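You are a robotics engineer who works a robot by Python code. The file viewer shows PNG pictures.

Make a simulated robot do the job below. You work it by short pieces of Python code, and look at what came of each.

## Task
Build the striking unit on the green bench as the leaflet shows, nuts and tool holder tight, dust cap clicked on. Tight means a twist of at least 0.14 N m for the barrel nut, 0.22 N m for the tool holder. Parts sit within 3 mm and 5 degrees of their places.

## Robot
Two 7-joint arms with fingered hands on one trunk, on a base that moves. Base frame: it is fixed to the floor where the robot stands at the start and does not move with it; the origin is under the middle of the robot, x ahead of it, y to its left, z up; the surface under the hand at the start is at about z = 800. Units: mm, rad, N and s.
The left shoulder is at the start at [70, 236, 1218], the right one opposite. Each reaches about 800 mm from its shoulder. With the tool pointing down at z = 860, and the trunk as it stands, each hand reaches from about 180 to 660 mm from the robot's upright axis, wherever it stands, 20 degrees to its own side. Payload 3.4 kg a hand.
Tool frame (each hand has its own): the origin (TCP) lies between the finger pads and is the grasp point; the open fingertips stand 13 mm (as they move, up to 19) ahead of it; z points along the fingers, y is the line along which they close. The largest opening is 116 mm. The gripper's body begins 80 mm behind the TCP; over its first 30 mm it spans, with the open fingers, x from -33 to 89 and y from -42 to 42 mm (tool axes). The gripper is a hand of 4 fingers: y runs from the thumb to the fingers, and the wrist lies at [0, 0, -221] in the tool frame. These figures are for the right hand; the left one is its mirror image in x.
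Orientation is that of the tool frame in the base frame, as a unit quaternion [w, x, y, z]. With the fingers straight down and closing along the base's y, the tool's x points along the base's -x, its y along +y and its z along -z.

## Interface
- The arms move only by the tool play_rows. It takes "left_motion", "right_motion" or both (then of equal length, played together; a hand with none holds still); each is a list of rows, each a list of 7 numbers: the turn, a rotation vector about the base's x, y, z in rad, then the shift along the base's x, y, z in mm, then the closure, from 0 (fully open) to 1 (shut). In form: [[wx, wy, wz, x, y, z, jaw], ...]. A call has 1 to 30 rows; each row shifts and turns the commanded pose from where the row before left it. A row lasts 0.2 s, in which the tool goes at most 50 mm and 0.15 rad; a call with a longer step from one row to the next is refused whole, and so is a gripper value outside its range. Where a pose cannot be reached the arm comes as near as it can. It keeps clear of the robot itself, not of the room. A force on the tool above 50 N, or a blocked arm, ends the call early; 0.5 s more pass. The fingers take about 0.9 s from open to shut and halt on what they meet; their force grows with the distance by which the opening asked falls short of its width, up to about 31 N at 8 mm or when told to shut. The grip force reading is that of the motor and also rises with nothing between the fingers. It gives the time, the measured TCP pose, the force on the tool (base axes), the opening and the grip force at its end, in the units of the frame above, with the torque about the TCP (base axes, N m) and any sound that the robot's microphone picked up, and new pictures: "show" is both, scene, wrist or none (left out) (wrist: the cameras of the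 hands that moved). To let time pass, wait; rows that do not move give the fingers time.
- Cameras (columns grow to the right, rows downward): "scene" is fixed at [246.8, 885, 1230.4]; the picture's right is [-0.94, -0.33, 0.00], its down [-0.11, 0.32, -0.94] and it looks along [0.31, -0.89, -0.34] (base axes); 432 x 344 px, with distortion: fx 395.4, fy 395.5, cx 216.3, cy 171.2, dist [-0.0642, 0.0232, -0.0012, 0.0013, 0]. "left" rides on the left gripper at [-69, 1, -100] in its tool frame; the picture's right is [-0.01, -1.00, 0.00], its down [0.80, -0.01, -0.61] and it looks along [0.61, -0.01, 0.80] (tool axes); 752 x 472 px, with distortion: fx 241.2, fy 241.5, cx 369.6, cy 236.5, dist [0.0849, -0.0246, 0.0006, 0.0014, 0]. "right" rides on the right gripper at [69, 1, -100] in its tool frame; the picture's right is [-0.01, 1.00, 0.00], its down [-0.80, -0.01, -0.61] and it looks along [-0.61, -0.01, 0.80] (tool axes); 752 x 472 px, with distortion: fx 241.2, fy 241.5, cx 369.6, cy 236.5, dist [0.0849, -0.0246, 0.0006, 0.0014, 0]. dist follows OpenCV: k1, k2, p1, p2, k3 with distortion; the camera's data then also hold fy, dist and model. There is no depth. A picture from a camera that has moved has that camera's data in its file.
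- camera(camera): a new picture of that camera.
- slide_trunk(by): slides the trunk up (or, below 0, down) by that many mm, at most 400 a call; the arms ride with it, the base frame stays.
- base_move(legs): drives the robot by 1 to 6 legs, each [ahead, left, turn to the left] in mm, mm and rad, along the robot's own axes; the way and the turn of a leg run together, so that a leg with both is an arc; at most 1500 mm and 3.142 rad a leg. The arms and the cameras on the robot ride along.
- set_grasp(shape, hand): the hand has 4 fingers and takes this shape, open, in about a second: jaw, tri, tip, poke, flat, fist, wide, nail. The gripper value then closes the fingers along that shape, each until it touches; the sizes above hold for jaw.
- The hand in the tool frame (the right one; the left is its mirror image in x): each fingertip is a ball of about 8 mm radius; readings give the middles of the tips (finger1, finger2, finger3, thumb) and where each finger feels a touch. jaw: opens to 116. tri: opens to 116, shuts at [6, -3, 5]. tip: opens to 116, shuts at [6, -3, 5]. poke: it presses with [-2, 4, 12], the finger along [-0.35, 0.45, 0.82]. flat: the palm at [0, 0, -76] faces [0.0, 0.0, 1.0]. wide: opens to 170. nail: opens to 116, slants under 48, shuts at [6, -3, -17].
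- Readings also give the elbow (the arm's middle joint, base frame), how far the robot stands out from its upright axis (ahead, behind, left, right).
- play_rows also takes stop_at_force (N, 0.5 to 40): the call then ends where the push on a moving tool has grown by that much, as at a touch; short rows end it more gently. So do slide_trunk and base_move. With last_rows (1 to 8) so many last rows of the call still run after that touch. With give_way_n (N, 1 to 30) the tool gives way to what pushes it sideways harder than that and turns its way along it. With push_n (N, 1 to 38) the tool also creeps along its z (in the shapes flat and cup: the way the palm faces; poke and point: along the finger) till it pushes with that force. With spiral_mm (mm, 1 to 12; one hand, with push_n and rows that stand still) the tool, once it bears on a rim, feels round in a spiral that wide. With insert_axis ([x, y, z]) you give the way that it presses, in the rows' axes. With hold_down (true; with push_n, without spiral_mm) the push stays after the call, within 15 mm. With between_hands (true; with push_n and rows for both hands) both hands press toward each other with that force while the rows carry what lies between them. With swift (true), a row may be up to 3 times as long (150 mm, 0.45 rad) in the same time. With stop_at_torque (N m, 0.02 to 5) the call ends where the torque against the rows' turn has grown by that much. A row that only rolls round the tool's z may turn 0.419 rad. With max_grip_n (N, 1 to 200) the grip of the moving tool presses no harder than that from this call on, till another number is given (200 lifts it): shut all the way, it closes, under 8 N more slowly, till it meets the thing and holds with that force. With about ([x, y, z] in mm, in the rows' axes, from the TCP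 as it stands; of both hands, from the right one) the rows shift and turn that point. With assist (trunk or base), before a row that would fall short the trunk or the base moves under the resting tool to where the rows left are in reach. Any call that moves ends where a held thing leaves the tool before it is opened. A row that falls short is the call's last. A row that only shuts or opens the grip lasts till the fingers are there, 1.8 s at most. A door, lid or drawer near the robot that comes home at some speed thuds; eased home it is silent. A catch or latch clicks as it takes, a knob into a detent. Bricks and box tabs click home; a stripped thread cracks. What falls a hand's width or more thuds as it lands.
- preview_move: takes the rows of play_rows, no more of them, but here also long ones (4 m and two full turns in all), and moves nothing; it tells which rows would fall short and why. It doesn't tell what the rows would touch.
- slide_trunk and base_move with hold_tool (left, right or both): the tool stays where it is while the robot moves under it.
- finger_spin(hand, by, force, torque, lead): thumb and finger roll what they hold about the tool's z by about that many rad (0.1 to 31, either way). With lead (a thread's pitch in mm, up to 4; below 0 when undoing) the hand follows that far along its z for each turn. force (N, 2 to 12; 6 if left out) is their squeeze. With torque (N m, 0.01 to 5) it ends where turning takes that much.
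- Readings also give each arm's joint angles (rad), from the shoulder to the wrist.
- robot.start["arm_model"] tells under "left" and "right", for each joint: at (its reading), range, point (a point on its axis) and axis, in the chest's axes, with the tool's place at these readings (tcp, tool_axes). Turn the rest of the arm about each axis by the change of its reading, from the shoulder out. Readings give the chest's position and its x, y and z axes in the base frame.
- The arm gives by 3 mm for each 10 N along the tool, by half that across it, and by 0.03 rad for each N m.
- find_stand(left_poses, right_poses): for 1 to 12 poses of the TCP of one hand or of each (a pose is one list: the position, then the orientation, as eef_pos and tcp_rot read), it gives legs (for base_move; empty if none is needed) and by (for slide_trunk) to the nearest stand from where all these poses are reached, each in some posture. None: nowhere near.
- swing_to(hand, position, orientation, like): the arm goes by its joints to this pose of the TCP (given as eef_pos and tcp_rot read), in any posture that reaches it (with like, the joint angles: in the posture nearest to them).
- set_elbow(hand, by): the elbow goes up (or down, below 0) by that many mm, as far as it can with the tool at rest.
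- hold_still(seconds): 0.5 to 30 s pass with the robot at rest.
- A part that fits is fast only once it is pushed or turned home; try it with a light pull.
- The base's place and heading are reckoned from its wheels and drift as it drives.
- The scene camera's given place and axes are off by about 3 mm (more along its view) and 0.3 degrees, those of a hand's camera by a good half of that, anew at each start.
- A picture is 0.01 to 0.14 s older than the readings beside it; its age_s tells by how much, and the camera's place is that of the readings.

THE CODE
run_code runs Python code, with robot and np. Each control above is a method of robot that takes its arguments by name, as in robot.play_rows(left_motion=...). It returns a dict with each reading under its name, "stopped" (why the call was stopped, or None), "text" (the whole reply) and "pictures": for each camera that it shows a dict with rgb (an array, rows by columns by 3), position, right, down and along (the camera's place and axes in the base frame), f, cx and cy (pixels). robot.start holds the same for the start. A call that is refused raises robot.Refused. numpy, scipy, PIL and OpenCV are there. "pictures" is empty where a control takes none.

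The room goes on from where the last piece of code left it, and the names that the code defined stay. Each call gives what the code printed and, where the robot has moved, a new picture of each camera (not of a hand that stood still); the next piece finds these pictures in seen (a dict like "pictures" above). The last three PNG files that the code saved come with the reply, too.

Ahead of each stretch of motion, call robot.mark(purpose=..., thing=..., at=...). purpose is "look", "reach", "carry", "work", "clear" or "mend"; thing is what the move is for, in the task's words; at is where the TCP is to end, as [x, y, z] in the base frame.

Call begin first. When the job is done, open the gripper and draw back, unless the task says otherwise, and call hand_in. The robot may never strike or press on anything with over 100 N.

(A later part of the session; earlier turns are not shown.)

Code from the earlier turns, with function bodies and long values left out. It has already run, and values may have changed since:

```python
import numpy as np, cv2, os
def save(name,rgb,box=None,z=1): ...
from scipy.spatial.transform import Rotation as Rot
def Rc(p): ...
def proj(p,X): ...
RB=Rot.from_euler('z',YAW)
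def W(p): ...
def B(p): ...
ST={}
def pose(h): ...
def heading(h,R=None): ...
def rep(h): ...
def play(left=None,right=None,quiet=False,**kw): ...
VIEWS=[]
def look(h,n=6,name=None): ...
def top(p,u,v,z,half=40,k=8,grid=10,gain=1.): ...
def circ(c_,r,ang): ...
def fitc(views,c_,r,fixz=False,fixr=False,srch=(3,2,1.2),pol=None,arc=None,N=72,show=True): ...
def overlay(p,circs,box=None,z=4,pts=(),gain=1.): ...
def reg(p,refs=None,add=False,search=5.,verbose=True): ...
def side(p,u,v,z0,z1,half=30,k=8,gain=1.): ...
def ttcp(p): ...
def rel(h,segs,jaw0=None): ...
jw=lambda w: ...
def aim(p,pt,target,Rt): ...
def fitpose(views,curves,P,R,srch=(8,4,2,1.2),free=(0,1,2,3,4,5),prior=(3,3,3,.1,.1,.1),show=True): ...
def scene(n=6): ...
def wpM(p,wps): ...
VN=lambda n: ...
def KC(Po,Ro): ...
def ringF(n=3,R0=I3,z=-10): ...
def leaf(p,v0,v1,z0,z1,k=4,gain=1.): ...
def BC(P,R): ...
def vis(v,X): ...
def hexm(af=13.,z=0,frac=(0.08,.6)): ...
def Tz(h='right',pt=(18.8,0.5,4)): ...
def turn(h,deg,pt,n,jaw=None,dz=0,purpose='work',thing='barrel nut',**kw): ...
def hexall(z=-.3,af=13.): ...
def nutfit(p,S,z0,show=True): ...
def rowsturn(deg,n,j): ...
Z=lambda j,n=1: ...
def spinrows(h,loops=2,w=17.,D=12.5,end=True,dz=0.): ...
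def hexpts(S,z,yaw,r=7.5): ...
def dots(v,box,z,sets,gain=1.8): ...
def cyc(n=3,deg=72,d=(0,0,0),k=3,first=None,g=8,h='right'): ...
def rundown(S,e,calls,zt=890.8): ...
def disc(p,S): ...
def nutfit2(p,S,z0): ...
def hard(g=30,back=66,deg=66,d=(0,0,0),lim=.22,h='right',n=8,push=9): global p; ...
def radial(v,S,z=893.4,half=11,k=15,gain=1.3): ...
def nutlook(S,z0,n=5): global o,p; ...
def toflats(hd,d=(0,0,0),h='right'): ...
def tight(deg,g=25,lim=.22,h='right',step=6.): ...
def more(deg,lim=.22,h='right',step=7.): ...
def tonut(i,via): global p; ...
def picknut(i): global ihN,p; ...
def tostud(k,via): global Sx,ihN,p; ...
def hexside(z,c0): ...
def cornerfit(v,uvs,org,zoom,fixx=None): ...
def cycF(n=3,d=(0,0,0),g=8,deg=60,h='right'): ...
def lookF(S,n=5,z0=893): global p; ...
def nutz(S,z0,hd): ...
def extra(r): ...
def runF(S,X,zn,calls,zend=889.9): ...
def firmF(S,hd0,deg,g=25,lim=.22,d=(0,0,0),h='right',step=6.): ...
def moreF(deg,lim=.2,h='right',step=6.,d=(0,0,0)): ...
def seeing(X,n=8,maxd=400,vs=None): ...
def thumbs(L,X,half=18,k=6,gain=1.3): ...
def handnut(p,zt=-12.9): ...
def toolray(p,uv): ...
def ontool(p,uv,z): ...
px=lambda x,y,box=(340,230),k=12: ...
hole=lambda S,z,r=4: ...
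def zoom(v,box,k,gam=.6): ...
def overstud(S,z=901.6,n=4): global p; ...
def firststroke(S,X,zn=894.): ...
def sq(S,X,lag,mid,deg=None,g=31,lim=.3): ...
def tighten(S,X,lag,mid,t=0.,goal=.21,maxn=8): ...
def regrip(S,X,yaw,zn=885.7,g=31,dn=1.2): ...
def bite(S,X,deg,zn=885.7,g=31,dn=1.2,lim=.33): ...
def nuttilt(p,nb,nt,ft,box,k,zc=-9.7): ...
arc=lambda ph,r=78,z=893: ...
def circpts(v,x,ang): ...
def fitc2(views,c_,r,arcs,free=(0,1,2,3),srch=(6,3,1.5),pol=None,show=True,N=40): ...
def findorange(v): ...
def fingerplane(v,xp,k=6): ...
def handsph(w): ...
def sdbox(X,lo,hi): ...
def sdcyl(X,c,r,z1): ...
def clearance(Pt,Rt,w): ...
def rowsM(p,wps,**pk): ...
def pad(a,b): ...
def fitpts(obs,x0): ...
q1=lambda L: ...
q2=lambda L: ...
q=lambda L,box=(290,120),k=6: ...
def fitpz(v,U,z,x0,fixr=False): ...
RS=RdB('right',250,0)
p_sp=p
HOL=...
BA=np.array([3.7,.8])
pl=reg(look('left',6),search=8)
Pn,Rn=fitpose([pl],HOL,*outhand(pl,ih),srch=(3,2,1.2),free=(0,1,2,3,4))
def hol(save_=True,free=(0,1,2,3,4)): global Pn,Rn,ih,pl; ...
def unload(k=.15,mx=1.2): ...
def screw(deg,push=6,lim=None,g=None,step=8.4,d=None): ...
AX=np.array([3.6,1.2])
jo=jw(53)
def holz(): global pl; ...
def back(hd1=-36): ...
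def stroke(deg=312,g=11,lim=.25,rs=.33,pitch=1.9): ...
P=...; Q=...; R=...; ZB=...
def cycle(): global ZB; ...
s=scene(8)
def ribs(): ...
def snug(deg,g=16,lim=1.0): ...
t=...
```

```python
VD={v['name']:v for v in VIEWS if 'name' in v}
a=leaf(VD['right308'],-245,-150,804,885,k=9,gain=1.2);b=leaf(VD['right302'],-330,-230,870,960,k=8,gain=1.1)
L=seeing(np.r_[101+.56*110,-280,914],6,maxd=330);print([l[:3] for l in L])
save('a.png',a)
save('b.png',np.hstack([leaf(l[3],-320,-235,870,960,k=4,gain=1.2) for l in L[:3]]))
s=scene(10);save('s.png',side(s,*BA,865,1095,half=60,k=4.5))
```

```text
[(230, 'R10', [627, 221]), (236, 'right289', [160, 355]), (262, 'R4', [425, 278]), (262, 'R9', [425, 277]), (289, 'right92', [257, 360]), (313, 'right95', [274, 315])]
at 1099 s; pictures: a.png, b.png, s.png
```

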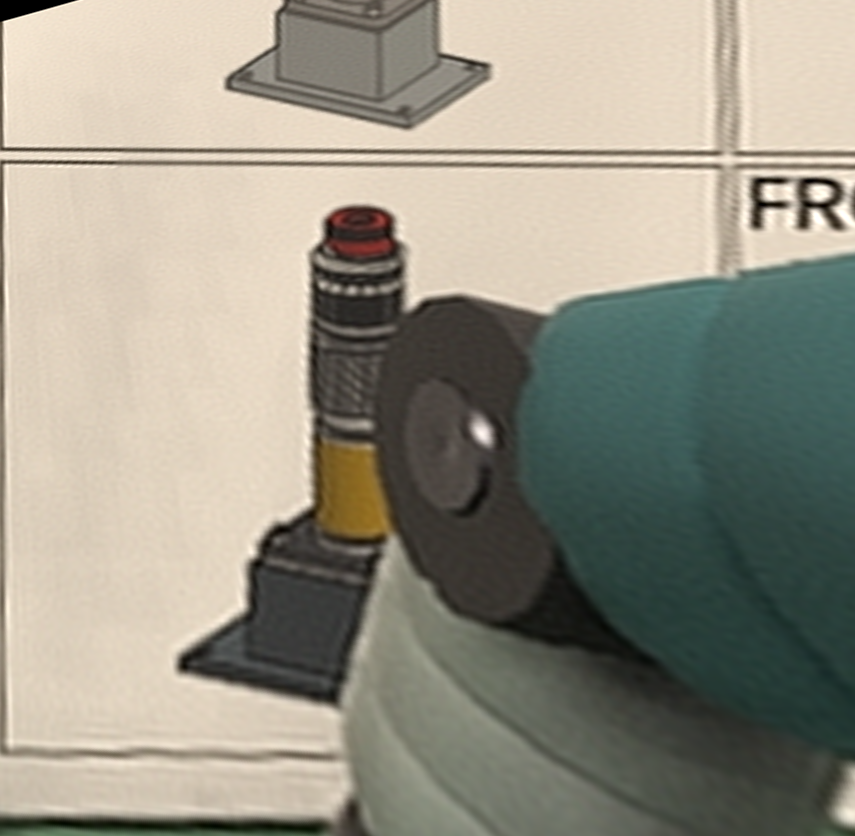

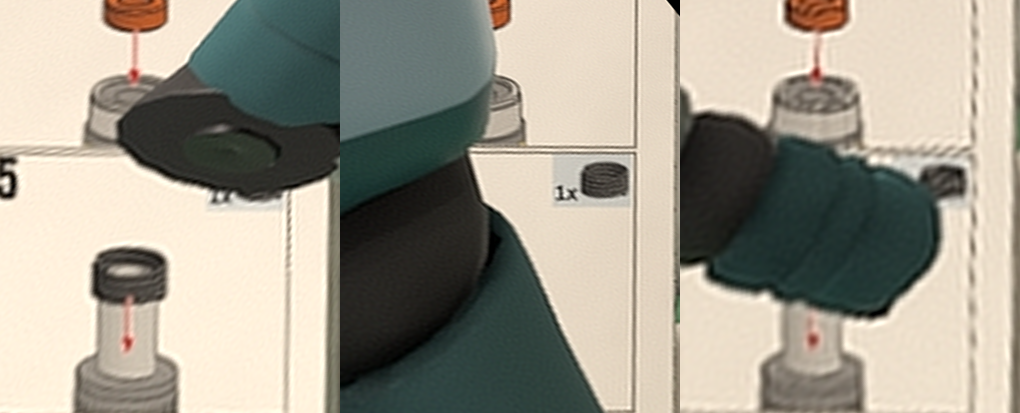

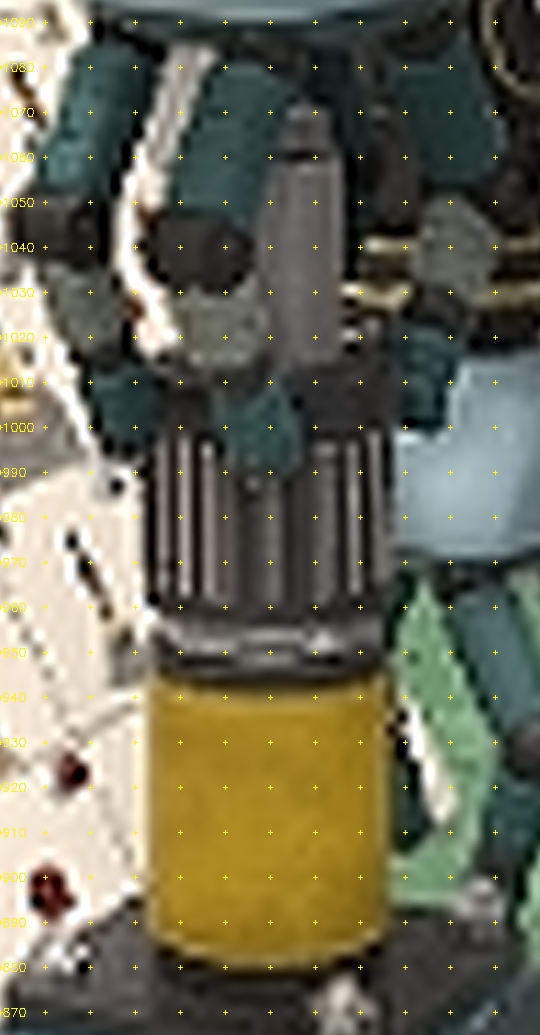

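```python
L=seeing(np.r_[10.5,245.5,808],40,maxd=330);print([l[:3] for l in L])
pick_=[VD[n] for n in ('right244','right245','left274','left275','left101','L25','L9','left285') if n in VD]
save('a.png',thumbs([(0,v['name'],0,v) for v in pick_],(10.5,245.5,811),half=30,k=4))
save('b.png',np.hstack([side(VD[n],10.5,245.5,780,835,half=30,k=7,gain=1.3) for n in ('right244','right245','left285')]))
```

```text
[(221, 'left254', [182, 300]), (227, 'left255', [189, 288]), (233, 'L6', [422, 255]), (236, 'left220', [207, 267]), (236, 'left253', [207, 266]), (248, 'L7', [420, 241]), (255, 'right241', [19, 23]), (262, 'right248', [729, 45]), (266, 'right243', [36, 98]), (267, 'right242', [36, 96]), (273, 'right247', [707, 113]), (275, 'L9', [324, 159]), (276, 'L20', [323, 160]), (279, 'left101', [317, 76]), (279, 'left109', [317, 75]), (279, 'left116', [317, 75]), (279, 'left118', [317, 75]), (279, 'left135', [317, 75]), (279, 'left141', [317, 75]), (279, 'left164', [317, 75]), (279, 'left166', [317, 75]), (279, 'right235', [68, 161]), (279, 'right236', [66, 161]), (279, 'right237', [66, 164]), (280, 'L25', [316, 73]), (280, 'left54', [317, 75]), (280, 'left59', [317, 75]), (280, 'left61', [317, 75]), (280, 'left63', [317, 75]), (280, 'left65', [317, 75]), (280, 'left72', [317, 74]), (280, 'left74', [317, 75]), (280, 'left76', [317, 75]), (280, 'left84', [317, 75]), (280, 'left86', [317, 75]), (280, 'left88', [317, 75]), (280, 'left90', [317, 75]), (280, 'left97', [317, 75]), (280, 'left99', [317, 75]), (280, 'left103', [317, 75])]
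at 1099 s; pictures: a.png, b.png
```

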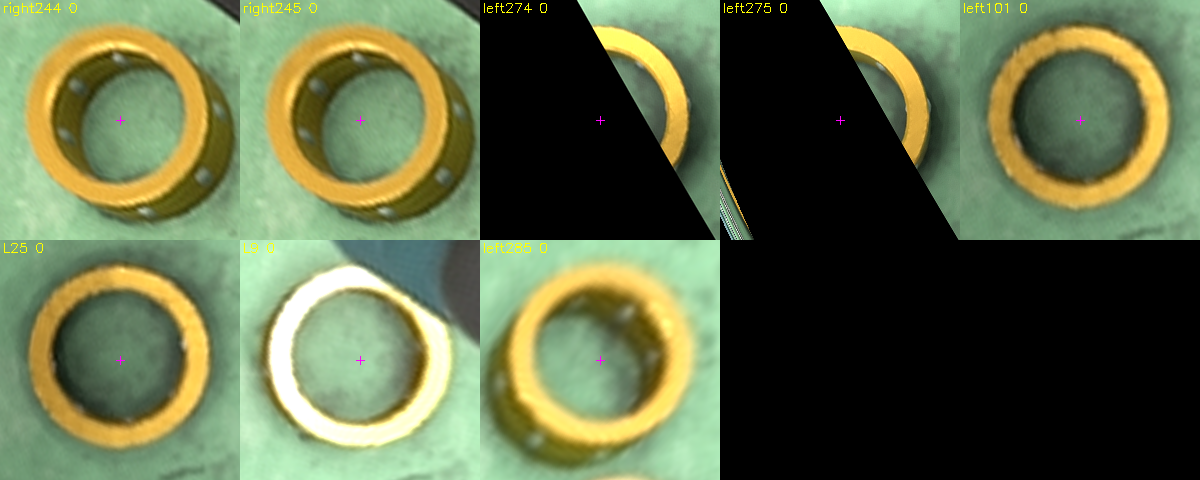

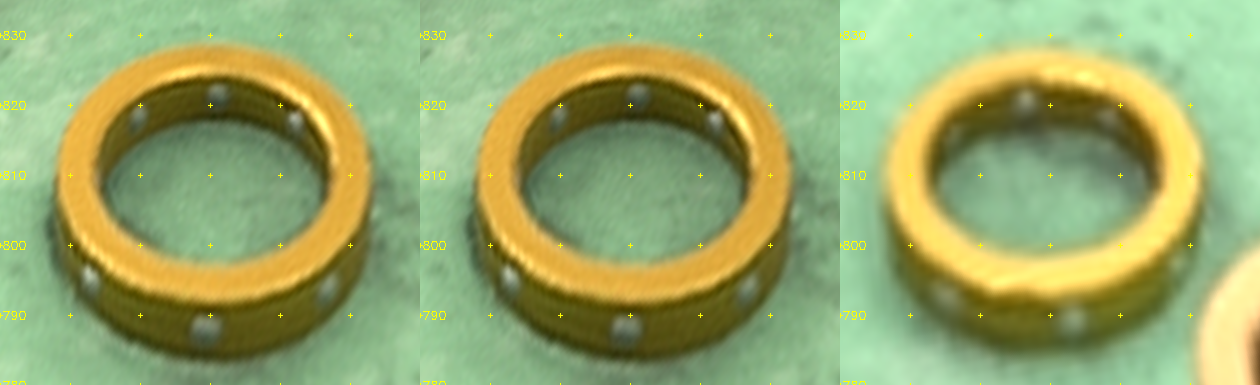

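```python
import time
print(len(VIEWS),list(VD.keys())[:60] if isinstance(VD,dict) else VD)
for i,v in enumerate(VIEWS):
    if v['hand']!='scene':
        pos=B(v['position']);al=RB.inv().apply(v['along'])
        if al[0]>0.45 and pos[2]>900: print(i,v['name'],pos.round(0),al.round(2))
s=scene(6);save('s.png',s['rgb'],z=2.5)
save('r.png',p_sp['rgb'],z=1.6)
```

```text
328 ['R3', 'L3', 'R4', 'L5', 'L6', 'L7', 'L8', 'R9', 'L9', 'R10', 'R11', 'R12', 'R13', 'R14', 'R15', 'R16', 'R17', 'R18', 'R19', 'L20', 'R20', 'L21', 'R21', 'L22', 'L23', 'L24', 'L25', 'R26', 'R27', 'R28', 'R29', 'R30', 'R31', 'R32', 'R33', 'R34', 'R35', 'right37', 'right38', 'right39', 'R36', 'right41', 'right42', 'right43', 'right44', 'right45', 'right46', 'right47', 'right48', 'right49', 'right50', 'right51', 'right52', 'right53', 'left54', 'R55', 'right56', 'right57', 'right58', 'left59']
0 R3 [ -71. -366. 1118.] [ 0.71  0.26 -0.65]
2 R4 [   7. -398. 1088.] [ 0.57  0.21 -0.79]
7 R9 [   7. -398. 1088.] [ 0.57  0.21 -0.79]
9 R10 [ 101. -456. 1048.] [ 0.6  0.1 -0.8]
10 R11 [ 127. -479.  917.] [ 0.65  0.1  -0.75]
13 R14 [ 129. -480.  913.] [ 0.65  0.1  -0.75]
14 R15 [ 119. -474.  964.] [ 0.65  0.1  -0.75]
15 R16 [-50. -37. 996.] [ 0.66  0.01 -0.76]
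16 R17 [-50. -33. 984.] [ 0.65 -0.01 -0.76]
17 R18 [-50. -34. 980.] [ 0.65 -0.01 -0.76]
18 R19 [-50. -34. 978.] [ 0.66 -0.   -0.75]
20 R20 [-50. -34. 978.] [ 0.66 -0.   -0.75]
22 R21 [  -0. -375.  939.] [ 0.59  0.29 -0.75]
27 R26 [  -1. -376.  940.] [ 0.59  0.29 -0.75]
29 R28 [  -2. -378.  915.] [ 0.59  0.29 -0.75]
30 R29 [ -18. -194. 1016.] [ 0.48  0.46 -0.75]
31 R30 [ -18. -194. 1015.] [ 0.48  0.46 -0.75]
39 right39 [ -63. -263.  908.] [ 0.57  0.39 -0.72]
40 R36 [ -63. -263.  901.] [ 0.57  0.39 -0.72]
41 right41 [ -61. -262.  902.] [ 0.57  0.39 -0.72]
42 right42 [ -61. -262.  903.] [ 0.57  0.39 -0.72]
43 right43 [ -61. -262.  902.] [ 0.57  0.39 -0.72]
55 R55 [-179. -455.  993.] [ 0.6   0.09 -0.8 ]
56 right56 [-180. -456.  944.] [ 0.6  0.1 -0.8]
57 right57 [-179. -457.  960.] [ 0.6  0.1 -0.8]
66 R66 [ 185. -463.  965.] [ 0.6   0.04 -0.8 ]
67 right67 [ 184. -458.  934.] [ 0.61  0.04 -0.79]
68 right68 [ 182. -460.  934.] [ 0.61  0.04 -0.79]
69 right69 [ 183. -462.  934.] [ 0.61  0.05 -0.79]
70 right70 [ 183. -462.  948.] [ 0.6   0.04 -0.8 ]
186 right186 [-187. -298.  926.] [ 0.56 -0.02 -0.83]
187 right187 [-188. -294.  912.] [ 0.56 -0.02 -0.83]
188 right188 [-189. -295.  910.] [ 0.56 -0.02 -0.83]
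189 right189 [-190. -296.  918.] [ 0.56 -0.02 -0.83]
194 right194 [-112.  -56.  987.] [ 0.55  0.14 -0.82]
195 right195 [-111.  -56.  985.] [ 0.55  0.14 -0.82]
196 right196 [-112.  -56.  985.] [ 0.55  0.14 -0.82]
197 right197 [-113.  -57.  985.] [ 0.55  0.14 -0.82]
198 right198 [-111.  -56.  984.] [ 0.55  0.14 -0.82]
199 right199 [-112.  -56.  984.] [ 0.55  0.14 -0.82]
200 right200 [-112.  -57.  983.] [ 0.55  0.14 -0.82]
201 right201 [-113.  -56.  983.] [ 0.55  0.14 -0.82]
202 right202 [-112.  -56.  982.] [ 0.56  0.14 -0.82]
203 right203 [-112.  -55.  982.] [ 0.55  0.14 -0.82]
204 right204 [-113.  -57.  981.] [ 0.55  0.15 -0.82]
205 right205 [-114.  -54.  981.] [ 0.56  0.12 -0.82]
207 right207 [-113.  -52.  981.] [ 0.56  0.11 -0.82]
212 right212 [-98. -85. 982.] [ 0.46  0.34 -0.82]
213 right213 [-104.  -76.  982.] [ 0.5   0.28 -0.82]
214 right214 [-104.  -77.  982.] [ 0.5   0.28 -0.82]
244 right244 [-113.   55.  995.] [ 0.55 -0.12 -0.83]
245 right245 [-113.   55.  995.] [ 0.55 -0.12 -0.83]
246 right246 [-113.   50.  982.] [ 0.55 -0.11 -0.83]
247 right247 [-107.   71.  983.] [ 0.51 -0.25 -0.82]
248 right248 [-99.  84. 983.] [ 0.46 -0.34 -0.82]
285 left285 [-166.  424. 1003.] [ 0.52 -0.32 -0.79]
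309 left309 [-166.  424. 1003.] [ 0.52 -0.32 -0.79]
310 left310 [-163.  424.  949.] [ 0.53 -0.32 -0.79]
311 left311 [-163.  425.  948.] [ 0.53 -0.32 -0.79]
312 left312 [-162.  425.  964.] [ 0.52 -0.32 -0.79]
313 left313 [ -54.   43. 1182.] [ 0.51 -0.36 -0.78]
314 left314 [ -54.   44. 1134.] [ 0.51 -0.36 -0.78]
315 left315 [ -54.   43. 1124.] [ 0.51 -0.36 -0.78]
316 left316 [ -54.   43. 1115.] [ 0.51 -0.36 -0.78]
318 left318 [ -66.  -10. 1113.] [ 0.61  0.1  -0.79]
319 left319 [ -52.   41. 1111.] [ 0.5  -0.35 -0.79]
320 left320 [ -63.  -14. 1109.] [ 0.6   0.14 -0.79]
321 left321 [ -52.   41. 1112.] [ 0.49 -0.35 -0.79]
322 left322 [ -63.  -14. 1110.] [ 0.6   0.13 -0.79]
323 left323 [ -53.   42. 1110.] [ 0.5  -0.36 -0.79]
at 1099 s; pictures: s.png, r.png
```

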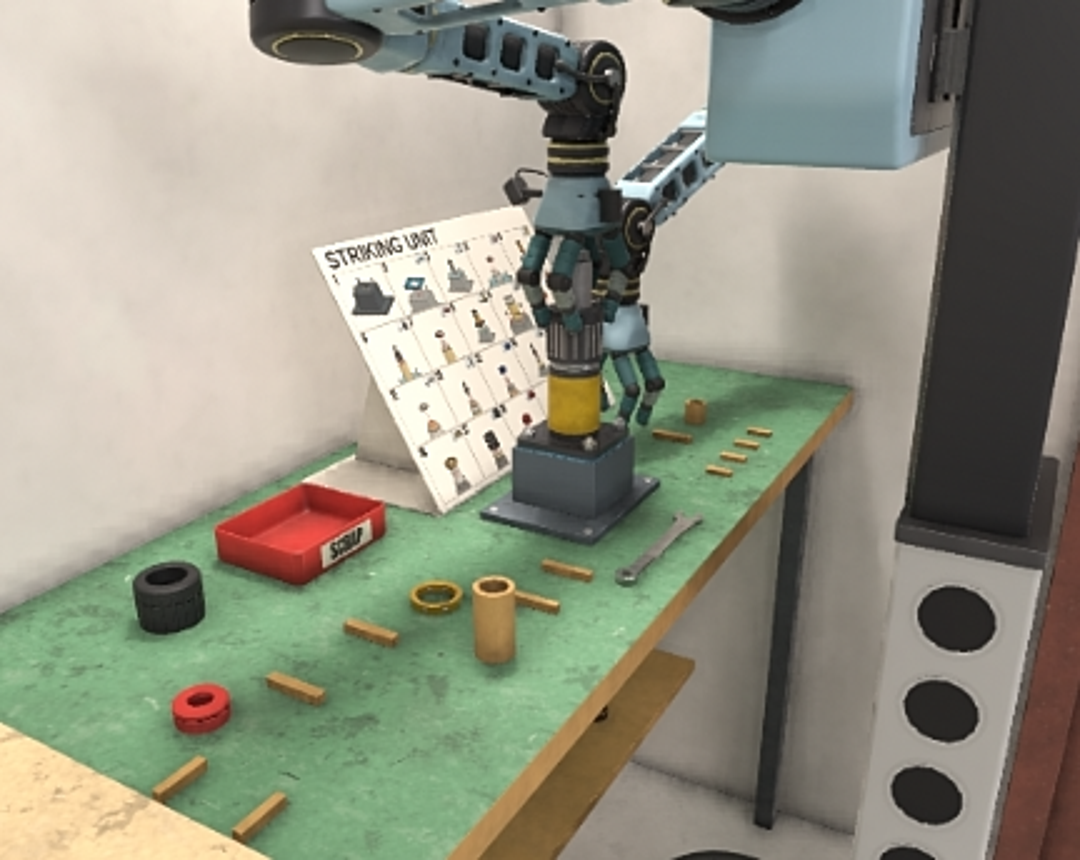

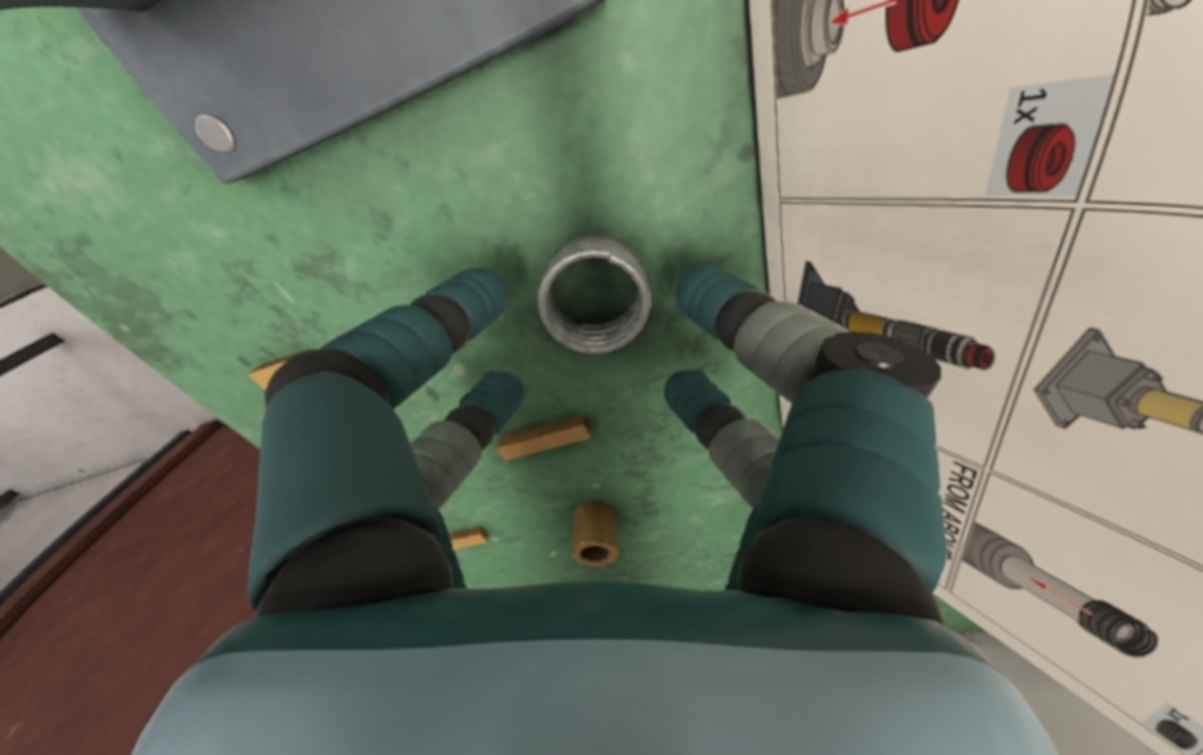

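```python
ims=[]
for i in (15,194,244):
    v=VIEWS[i]
    ims.append(leaf(v,-320,95,804,940,k=3))
save('a.png',np.vstack(ims))
save('b.png',leaf(p_sp,-320,-60,804,940,k=5))
```

```text
at 1099 s; pictures: a.png, b.png
```

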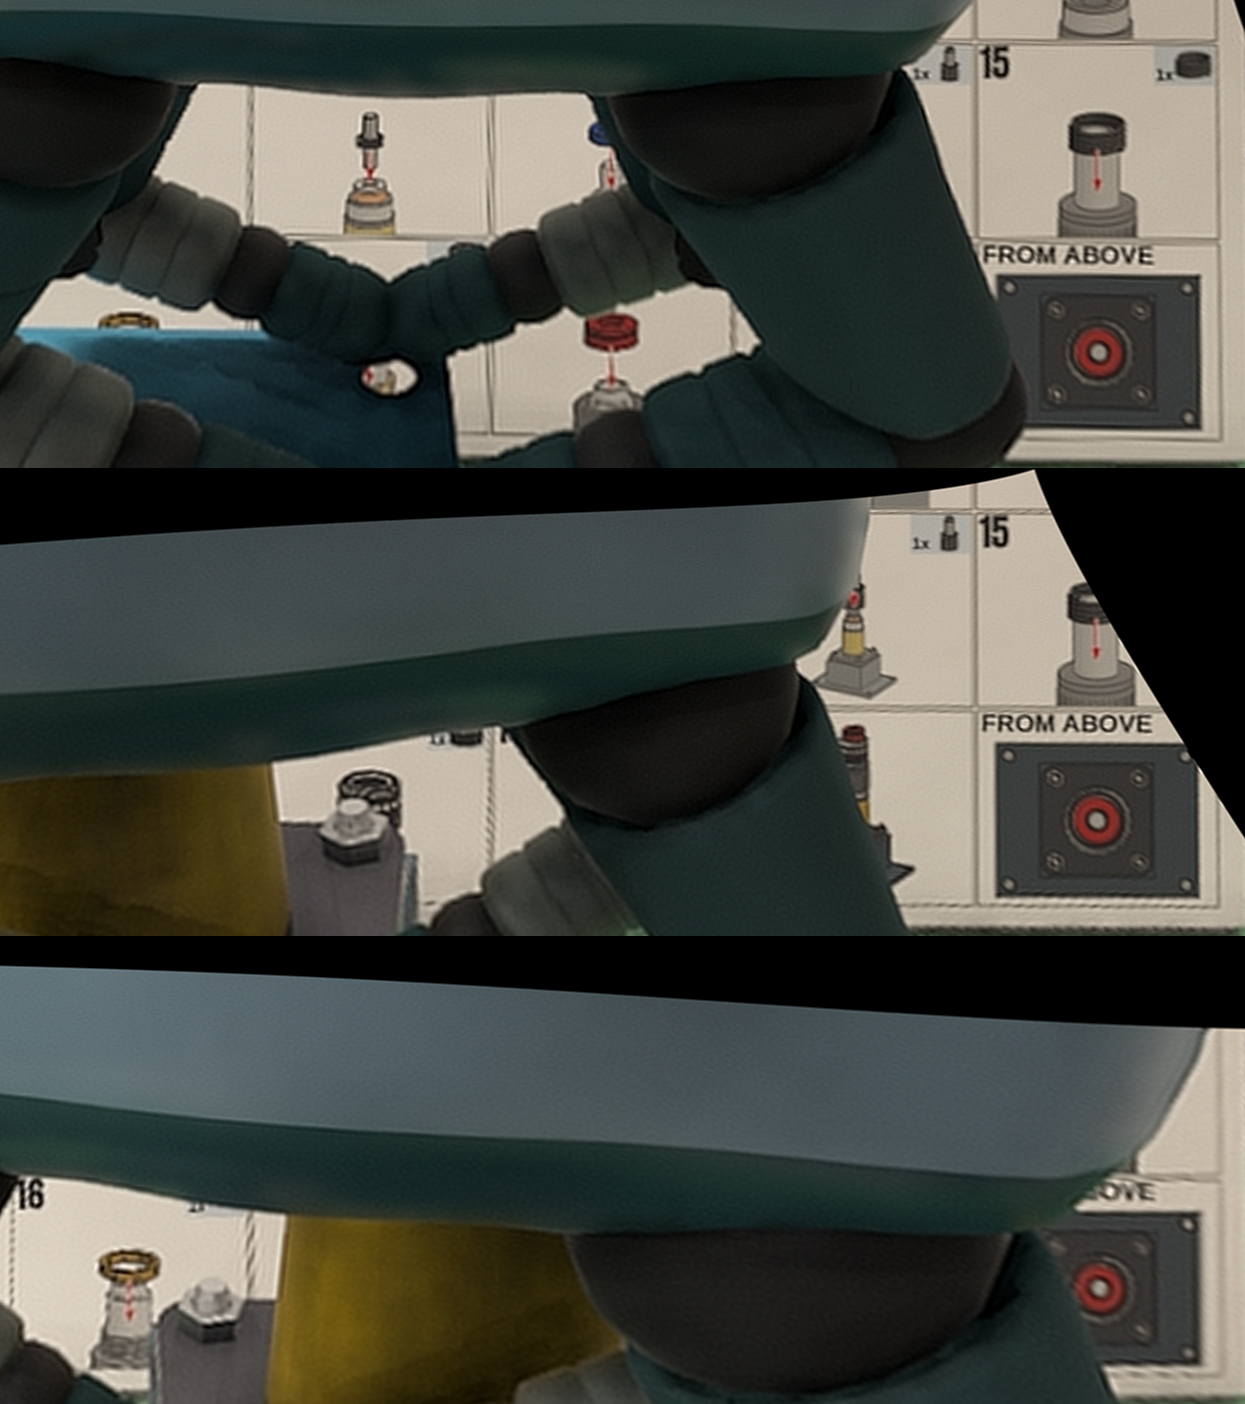

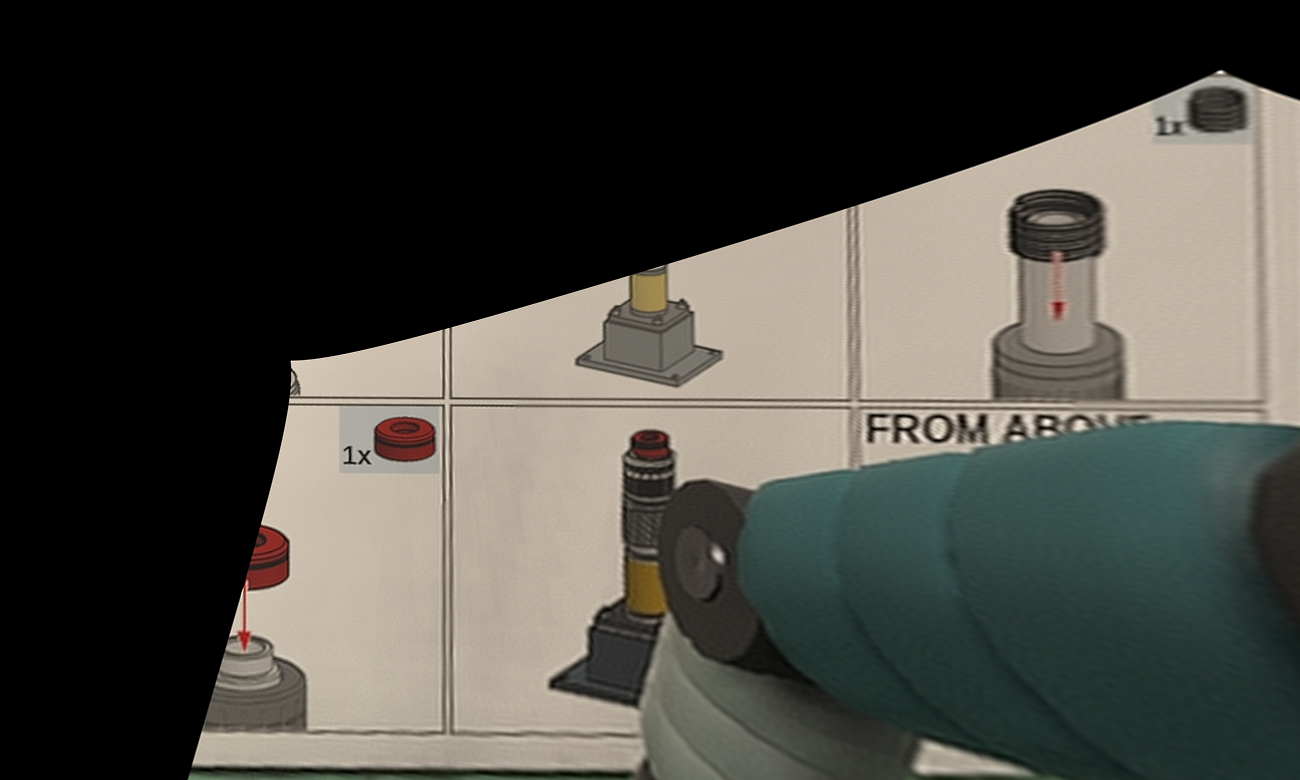

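```python
print(ttcp(p_sp)[0],B(p_sp['position']),p_sp['w']);print(p_sp['tips'])
for z in (819,821,823,825):
    x=fitc([p_sp],(36.7,-159.5,z),21,fixz=True,srch=(3,2,1.2))
im=overlay(p_sp,[np.r_[36.7,-159.5,822,21],np.r_[36.7,-159.5,803,21]],box=(320,130,430,240),z=9)
save('a.png',im)
save('b.png',zoom(p_sp,(320,130,430,240),9,gam=.8))
for i,v in enumerate(VIEWS):
    if v['hand']=='scene':continue
    X=W(np.array([[36.,-160,812]]));c=(X-np.array(v['position']))@Rc(v)
    if c[0,2]>0:
        uv=proj(v,X)[0];d=np.linalg.norm(X[0]-v['position'])
        el=np.degrees(np.arcsin((v['position'][2]-812)/d))
        if 20<uv[0]<730 and 10<uv[1]<330 and d<260 and el<60 and np.hypot(c[0,0],c[0,1])/c[0,2]<1.7: print(i,v['name'],uv.round(0),round(d),round(el))
```

```text
[  35.33 -161.5   850.98] [ 59.02 -97.03 952.59] 49.4
[[ 19.5  33.6   3.2]
 [-18.6  32.8   3.9]
 [-18.7 -32.6   5.1]
 [ 19.3 -32.8   4.7]]
c [  36.28 -160.37  819.  ] dia 42.52 n 63 med 0.15
c [  36.61 -159.44  821.  ] dia 41.86 n 63 med 0.16
c [  36.94 -158.49  823.  ] dia 41.22 n 63 med 0.16
c [  37.19 -158.27  825.  ] dia 39.39 n 63 med 0.23
box (320, 130, 430, 240) z 9
15 R16 [208. 168.] 238 51
16 R17 [202. 176.] 231 48
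17 R18 [200. 179.] 227 48
18 R19 [196. 179.] 226 47
20 R20 [196. 179.] 226 47
22 R21 [620. 255.] 253 30
27 R26 [620. 255.] 254 30
28 R27 [676. 310.] 238 21
29 R28 [652. 285.] 244 25
32 R31 [217. 271.] 174 35
33 R32 [198. 281.] 163 32
34 R33 [191. 292.] 159 30
35 R34 [191. 293.] 159 30
36 R35 [205. 275.] 165 34
37 right37 [205. 275.] 165 34
38 right38 [205. 275.] 165 33
39 right39 [413. 288.] 172 34
40 R36 [414. 296.] 168 32
41 right41 [413. 294.] 167 33
42 right42 [413. 293.] 167 33
43 right43 [414. 294.] 167 33
44 right44 [205. 262.] 153 35
45 right45 [203. 262.] 153 35
46 right46 [260. 245.] 150 42
47 right47 [238. 267.] 143 37
48 right48 [245. 256.] 146 39
49 right49 [244. 256.] 146 39
77 right77 [354. 319.] 168 49
82 right82 [266. 323.] 171 45
194 right194 [208. 233.] 251 44
195 right195 [206. 233.] 250 44
196 right196 [205. 233.] 250 44
197 right197 [207. 235.] 251 44
198 right198 [205. 235.] 249 44
199 right199 [204. 235.] 250 44
200 right200 [205. 235.] 249 43
201 right201 [204. 235.] 249 43
202 right202 [205. 235.] 248 43
203 right203 [204. 236.] 249 43
204 right204 [203. 236.] 248 43
205 right205 [209. 241.] 250 43
206 right206 [163. 155.] 224 49
207 right207 [209. 243.] 250 43
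208 right208 [155.  78.] 209 54
209 right209 [155. 121.] 217 51
210 right210 [165. 161.] 227 48
211 right211 [157. 119.] 216 52
212 right212 [170. 170.] 229 48
213 right213 [180. 195.] 236 46
214 right214 [181. 195.] 236 46
287 right287 [399. 310.] 255 35
288 right288 [399. 311.] 255 35
at 1099 s; pictures: a.png, b.png
```

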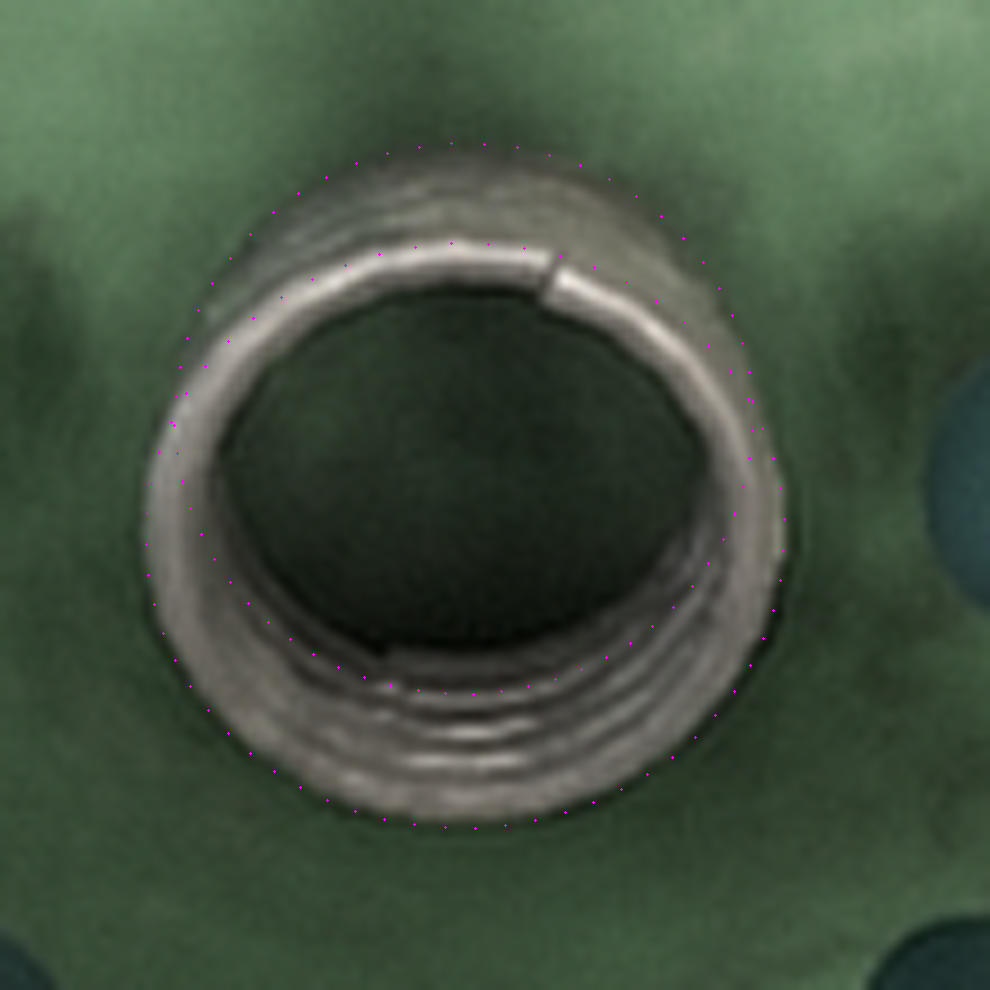

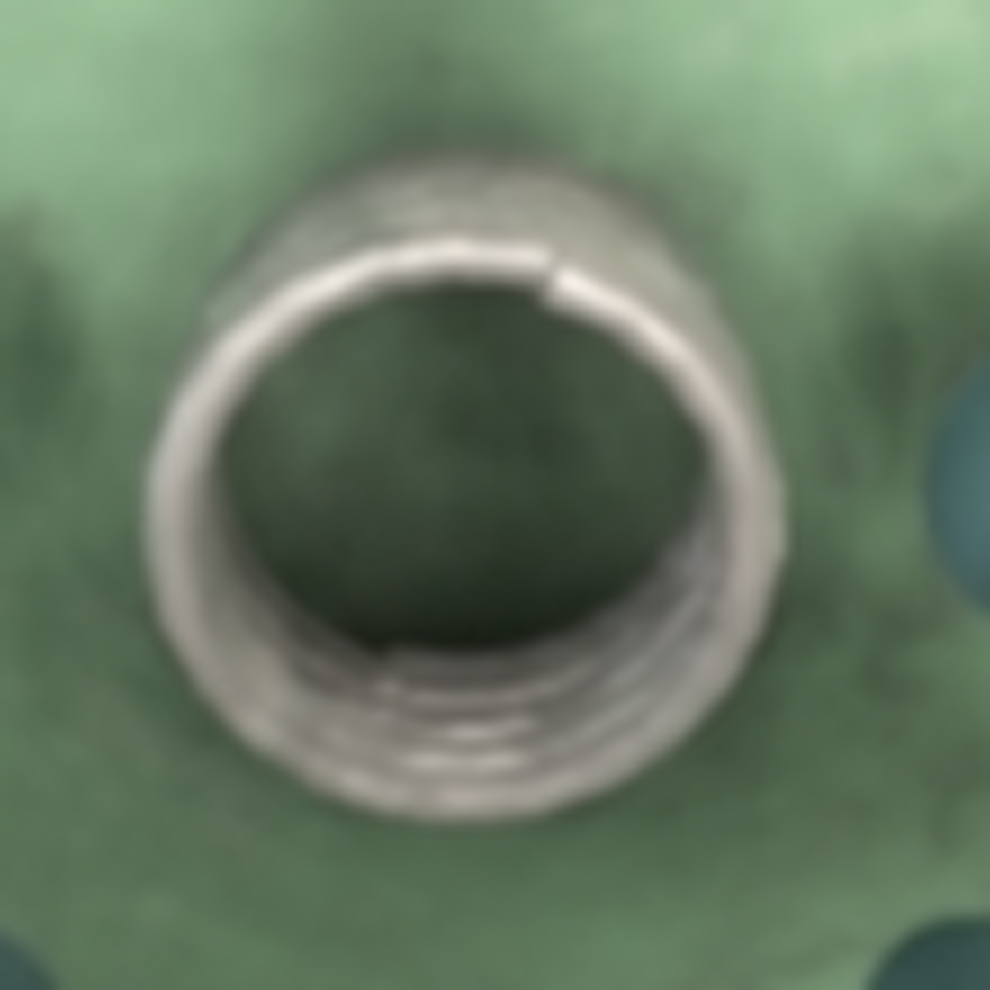

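```python
ims=[]
for i in (34,47,41):
    v=VIEWS[i];print(v['name'],v.get('sid'))
    im=overlay(v,[np.r_[36.6,-159.5,822,20.8],np.r_[36.6,-159.5,803,20.8]])
    ims.append(cv2.resize(im,(600,int(600*im.shape[0]/im.shape[1]))))
H=max(i.shape[0] for i in ims)
save('a.png',np.hstack([np.pad(i,((0,H-i.shape[0]),(0,0),(0,0))) for i in ims]))
```

```text
R33 3
box (98, 226, 266, 357) z 7.14
right47 3
box (153, 200, 310, 333) z 7.52
right41 3
box (356, 238, 474, 349) z 9.01
at 1099 s; pictures: a.png
```

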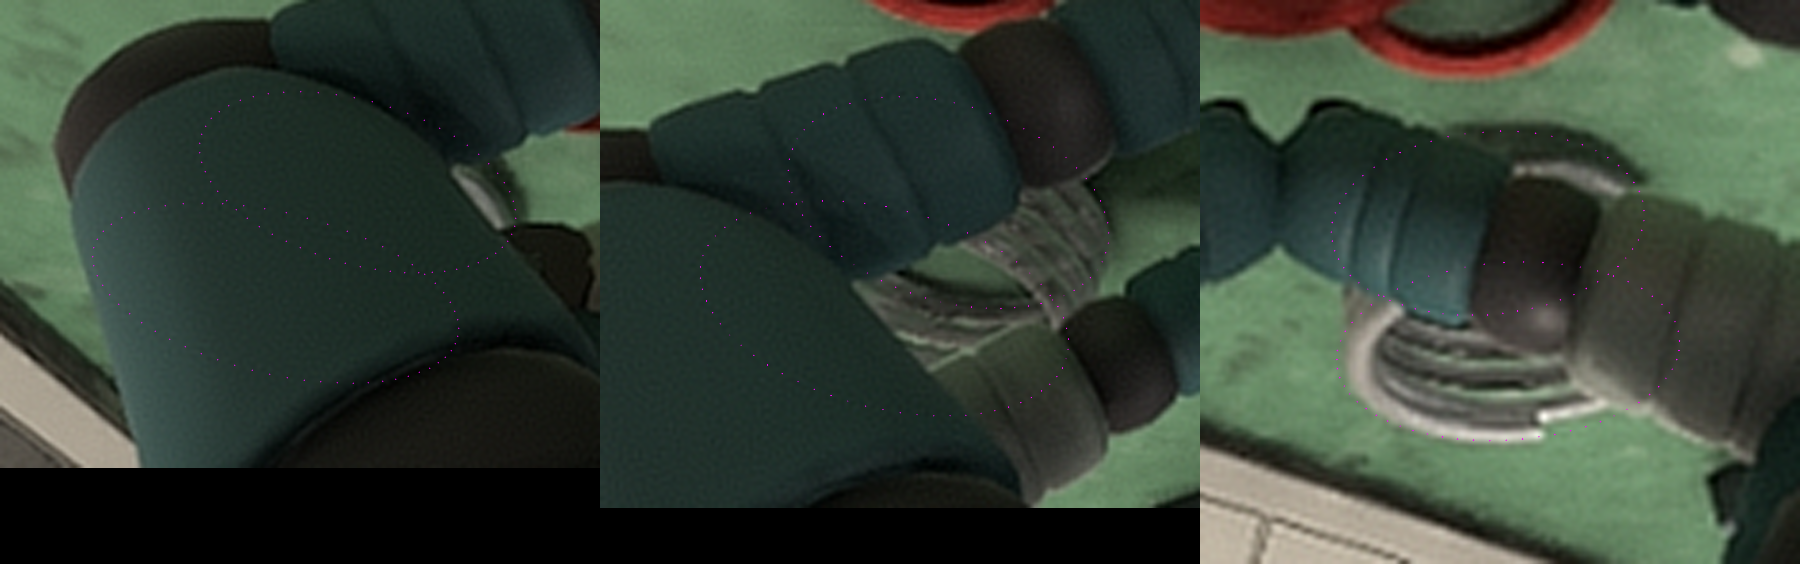

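```python
SP=np.array([36.6,-159.5])
def seen_(X,dmax=400):
    out=[]
    for i,v in enumerate(VIEWS):
        if v['hand']=='scene':continue
        Xw=W(np.array([X],float));c=(Xw-np.array(v['position']))@Rc(v)
        if c[0,2]>0 and np.hypot(c[0,0],c[0,1])/c[0,2]<1.7:
            uv=proj(v,Xw)[0];d=np.linalg.norm(Xw[0]-v['position']);el=np.degrees(np.arcsin((v['position'][2]-X[2])/d))
            if 20<uv[0]<730 and 10<uv[1]<330 and d<dmax: out.append((round(d),i,v['name'],uv.round(0).tolist(),round(el)))
    return sorted(out)
for X in ((11,246,807),(192,377,825),(63,466,810)):
    print(X);[print('  ',o) for o in seen_(X,420)[:14]]
save('a.png',top(s,60,330,803,half=200,k=2.6,grid=50))
```

```text
(11, 246, 807)
   (221, 254, 'left254', [184.0, 298.0], 30)
   (227, 255, 'left255', [190.0, 287.0], 32)
   (234, 4, 'L6', [423.0, 254.0], 46)
   (236, 220, 'left220', [209.0, 266.0], 37)
   (236, 253, 'left253', [209.0, 265.0], 38)
   (249, 5, 'L7', [421.0, 240.0], 50)
   (256, 241, 'right241', [20.0, 22.0], 43)
   (263, 248, 'right248', [728.0, 45.0], 42)
   (267, 242, 'right242', [37.0, 95.0], 41)
   (267, 243, 'right243', [37.0, 97.0], 41)
   (274, 247, 'right247', [707.0, 113.0], 40)
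   (276, 8, 'L9', [325.0, 158.0], 68)
   (277, 19, 'L20', [324.0, 160.0], 68)
   (279, 183, 'left183', [320.0, 76.0], 80)
(192, 377, 825)
   (179, 254, 'left254', [528.0, 299.0], 32)
   (183, 255, 'left255', [517.0, 285.0], 34)
   (196, 253, 'left253', [506.0, 260.0], 40)
   (197, 220, 'left220', [506.0, 261.0], 40)
   (305, 8, 'L9', [559.0, 140.0], 51)
   (305, 19, 'L20', [556.0, 142.0], 51)
   (340, 4, 'L6', [720.0, 250.0], 26)
   (351, 5, 'L7', [696.0, 234.0], 29)
   (375, 3, 'L5', [642.0, 205.0], 36)
   (386, 6, 'L8', [631.0, 194.0], 38)
(63, 466, 810)
   (268, 310, 'left310', [548.0, 295.0], 31)
   (268, 311, 'left311', [547.0, 296.0], 31)
   (276, 312, 'left312', [536.0, 281.0], 34)
   (302, 285, 'left285', [519.0, 252.0], 40)
   (303, 309, 'left309', [519.0, 253.0], 40)
   (314, 3, 'L5', [663.0, 18.0], 49)
   (328, 6, 'L8', [648.0, 14.0], 50)
at 1099 s; pictures: a.png
```

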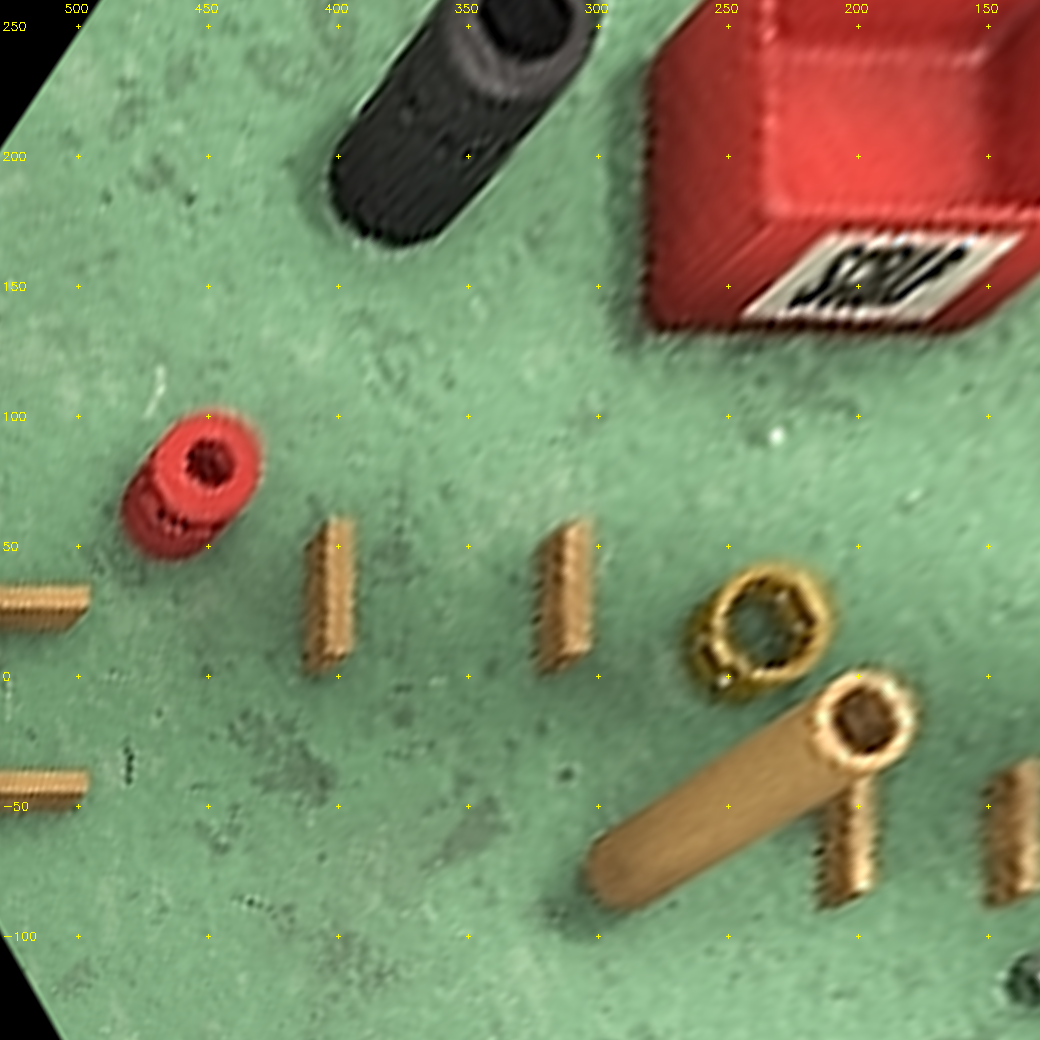

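```python
rep('left');print(ST['left_fingertips'])
L=rel('left',[((0,0,0),None,jw(64),3),((1.5,0,88),None,None,5)])
d,w_=aim(p_sp,np.zeros(3),np.r_[SP,818.5],RS);print(d,w_)
Rr=rel('right',[(d,w_,jw(42),5)])
L,Rr=pad(L,Rr)
t=robot.preview_move(left_motion=L,right_motion=Rr)['text'];print(t)
if 'every row' in t:
    robot.mark(purpose='reach',thing='spring',at=W(np.r_[SP,818.5]).tolist())
    r=play(left=L,right=Rr,max_grip_n=6)
    p=reg(look('right',6));print(ttcp(p)[0],p['tips'])
    save('r.png',overlay(p,[np.r_[SP,822,20.8],np.r_[SP,803,20.8]],box=(260,130,490,320),z=5))
    pl=look('left',6)
```

```text
left B [   1.32    0.01 1006.9 ] head 167.0 z [-0.002, 0.0, -1.0] w 40.3 g 15.5 F [-5.18  0.68  1.6 ] T [-0.01, 0.059, 0.41] 
   q [1.475, 0.204, -1.81, 2.028, -1.772, 1.382, 0.056] elbow [  55.58  292.69 1293.2 ] t 1099.4 stop: None
[[-19.5, 27.8, 4.3], [19.3, 26.5, 3.6], [18.7, -26.3, 4.3], [-20.8, -27.3, 3.7]]
[  1.27   2.   -32.48] [-0. -0. -0.]
every row is in reach
left fingertips at the last pose, as now bent (base frame): [[569.0, -15.0, 1091.0], [533.0, -3.0, 1091.0], [513.0, -51.0, 1091.0], [548.0, -67.0, 1091.0]]
right fingertips at the last pose, as now bent (base frame): [[584.0, -197.0, 813.0], [566.0, -230.0, 813.0], [508.0, -197.0, 812.0], [526.0, -164.0, 812.0]]
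left B [   2.97   -0.23 1096.7 ] head 166.1 z [-0.002, -0.004, -1.0] w 63.9 g 0.0 F [ 0.75 -0.28 -0.3 ] T [-0.01, -0.002, -0.02] 
   q [1.606, 0.236, -1.614, 2.084, -1.562, 1.517, 0.035] elbow [  54.58  300.13 1333.4 ] t 1103.3 stop: None
right B [  35.23 -160.54  816.3 ] head -109.9 z [0.0, 0.0, -1.0] w 41.5 g 0.0 F [ 0.41 -0.03 -0.1 ] T [-0.005, 0.03, 0.01] 
   q [0.988, 0.867, -1.888, 1.908, -2.267, 1.04, -1.492] elbow [ -57.33 -399.23 1205.2 ] t 1103.3 stop: None
right328 reg n 226 corr [0.57 3.15 0.55] [-0.37 -1.53  0.79] med 0.31
[  36.78 -159.39  818.35] [[ 19.   29.    3.8]
 [-19.2  28.    3.7]
 [-18.9 -29.1   4.4]
 [ 18.9 -28.2   5.1]]
box (260, 130, 490, 320) z 5
at 1103 s; pictures: scene, right, left, r.png
```

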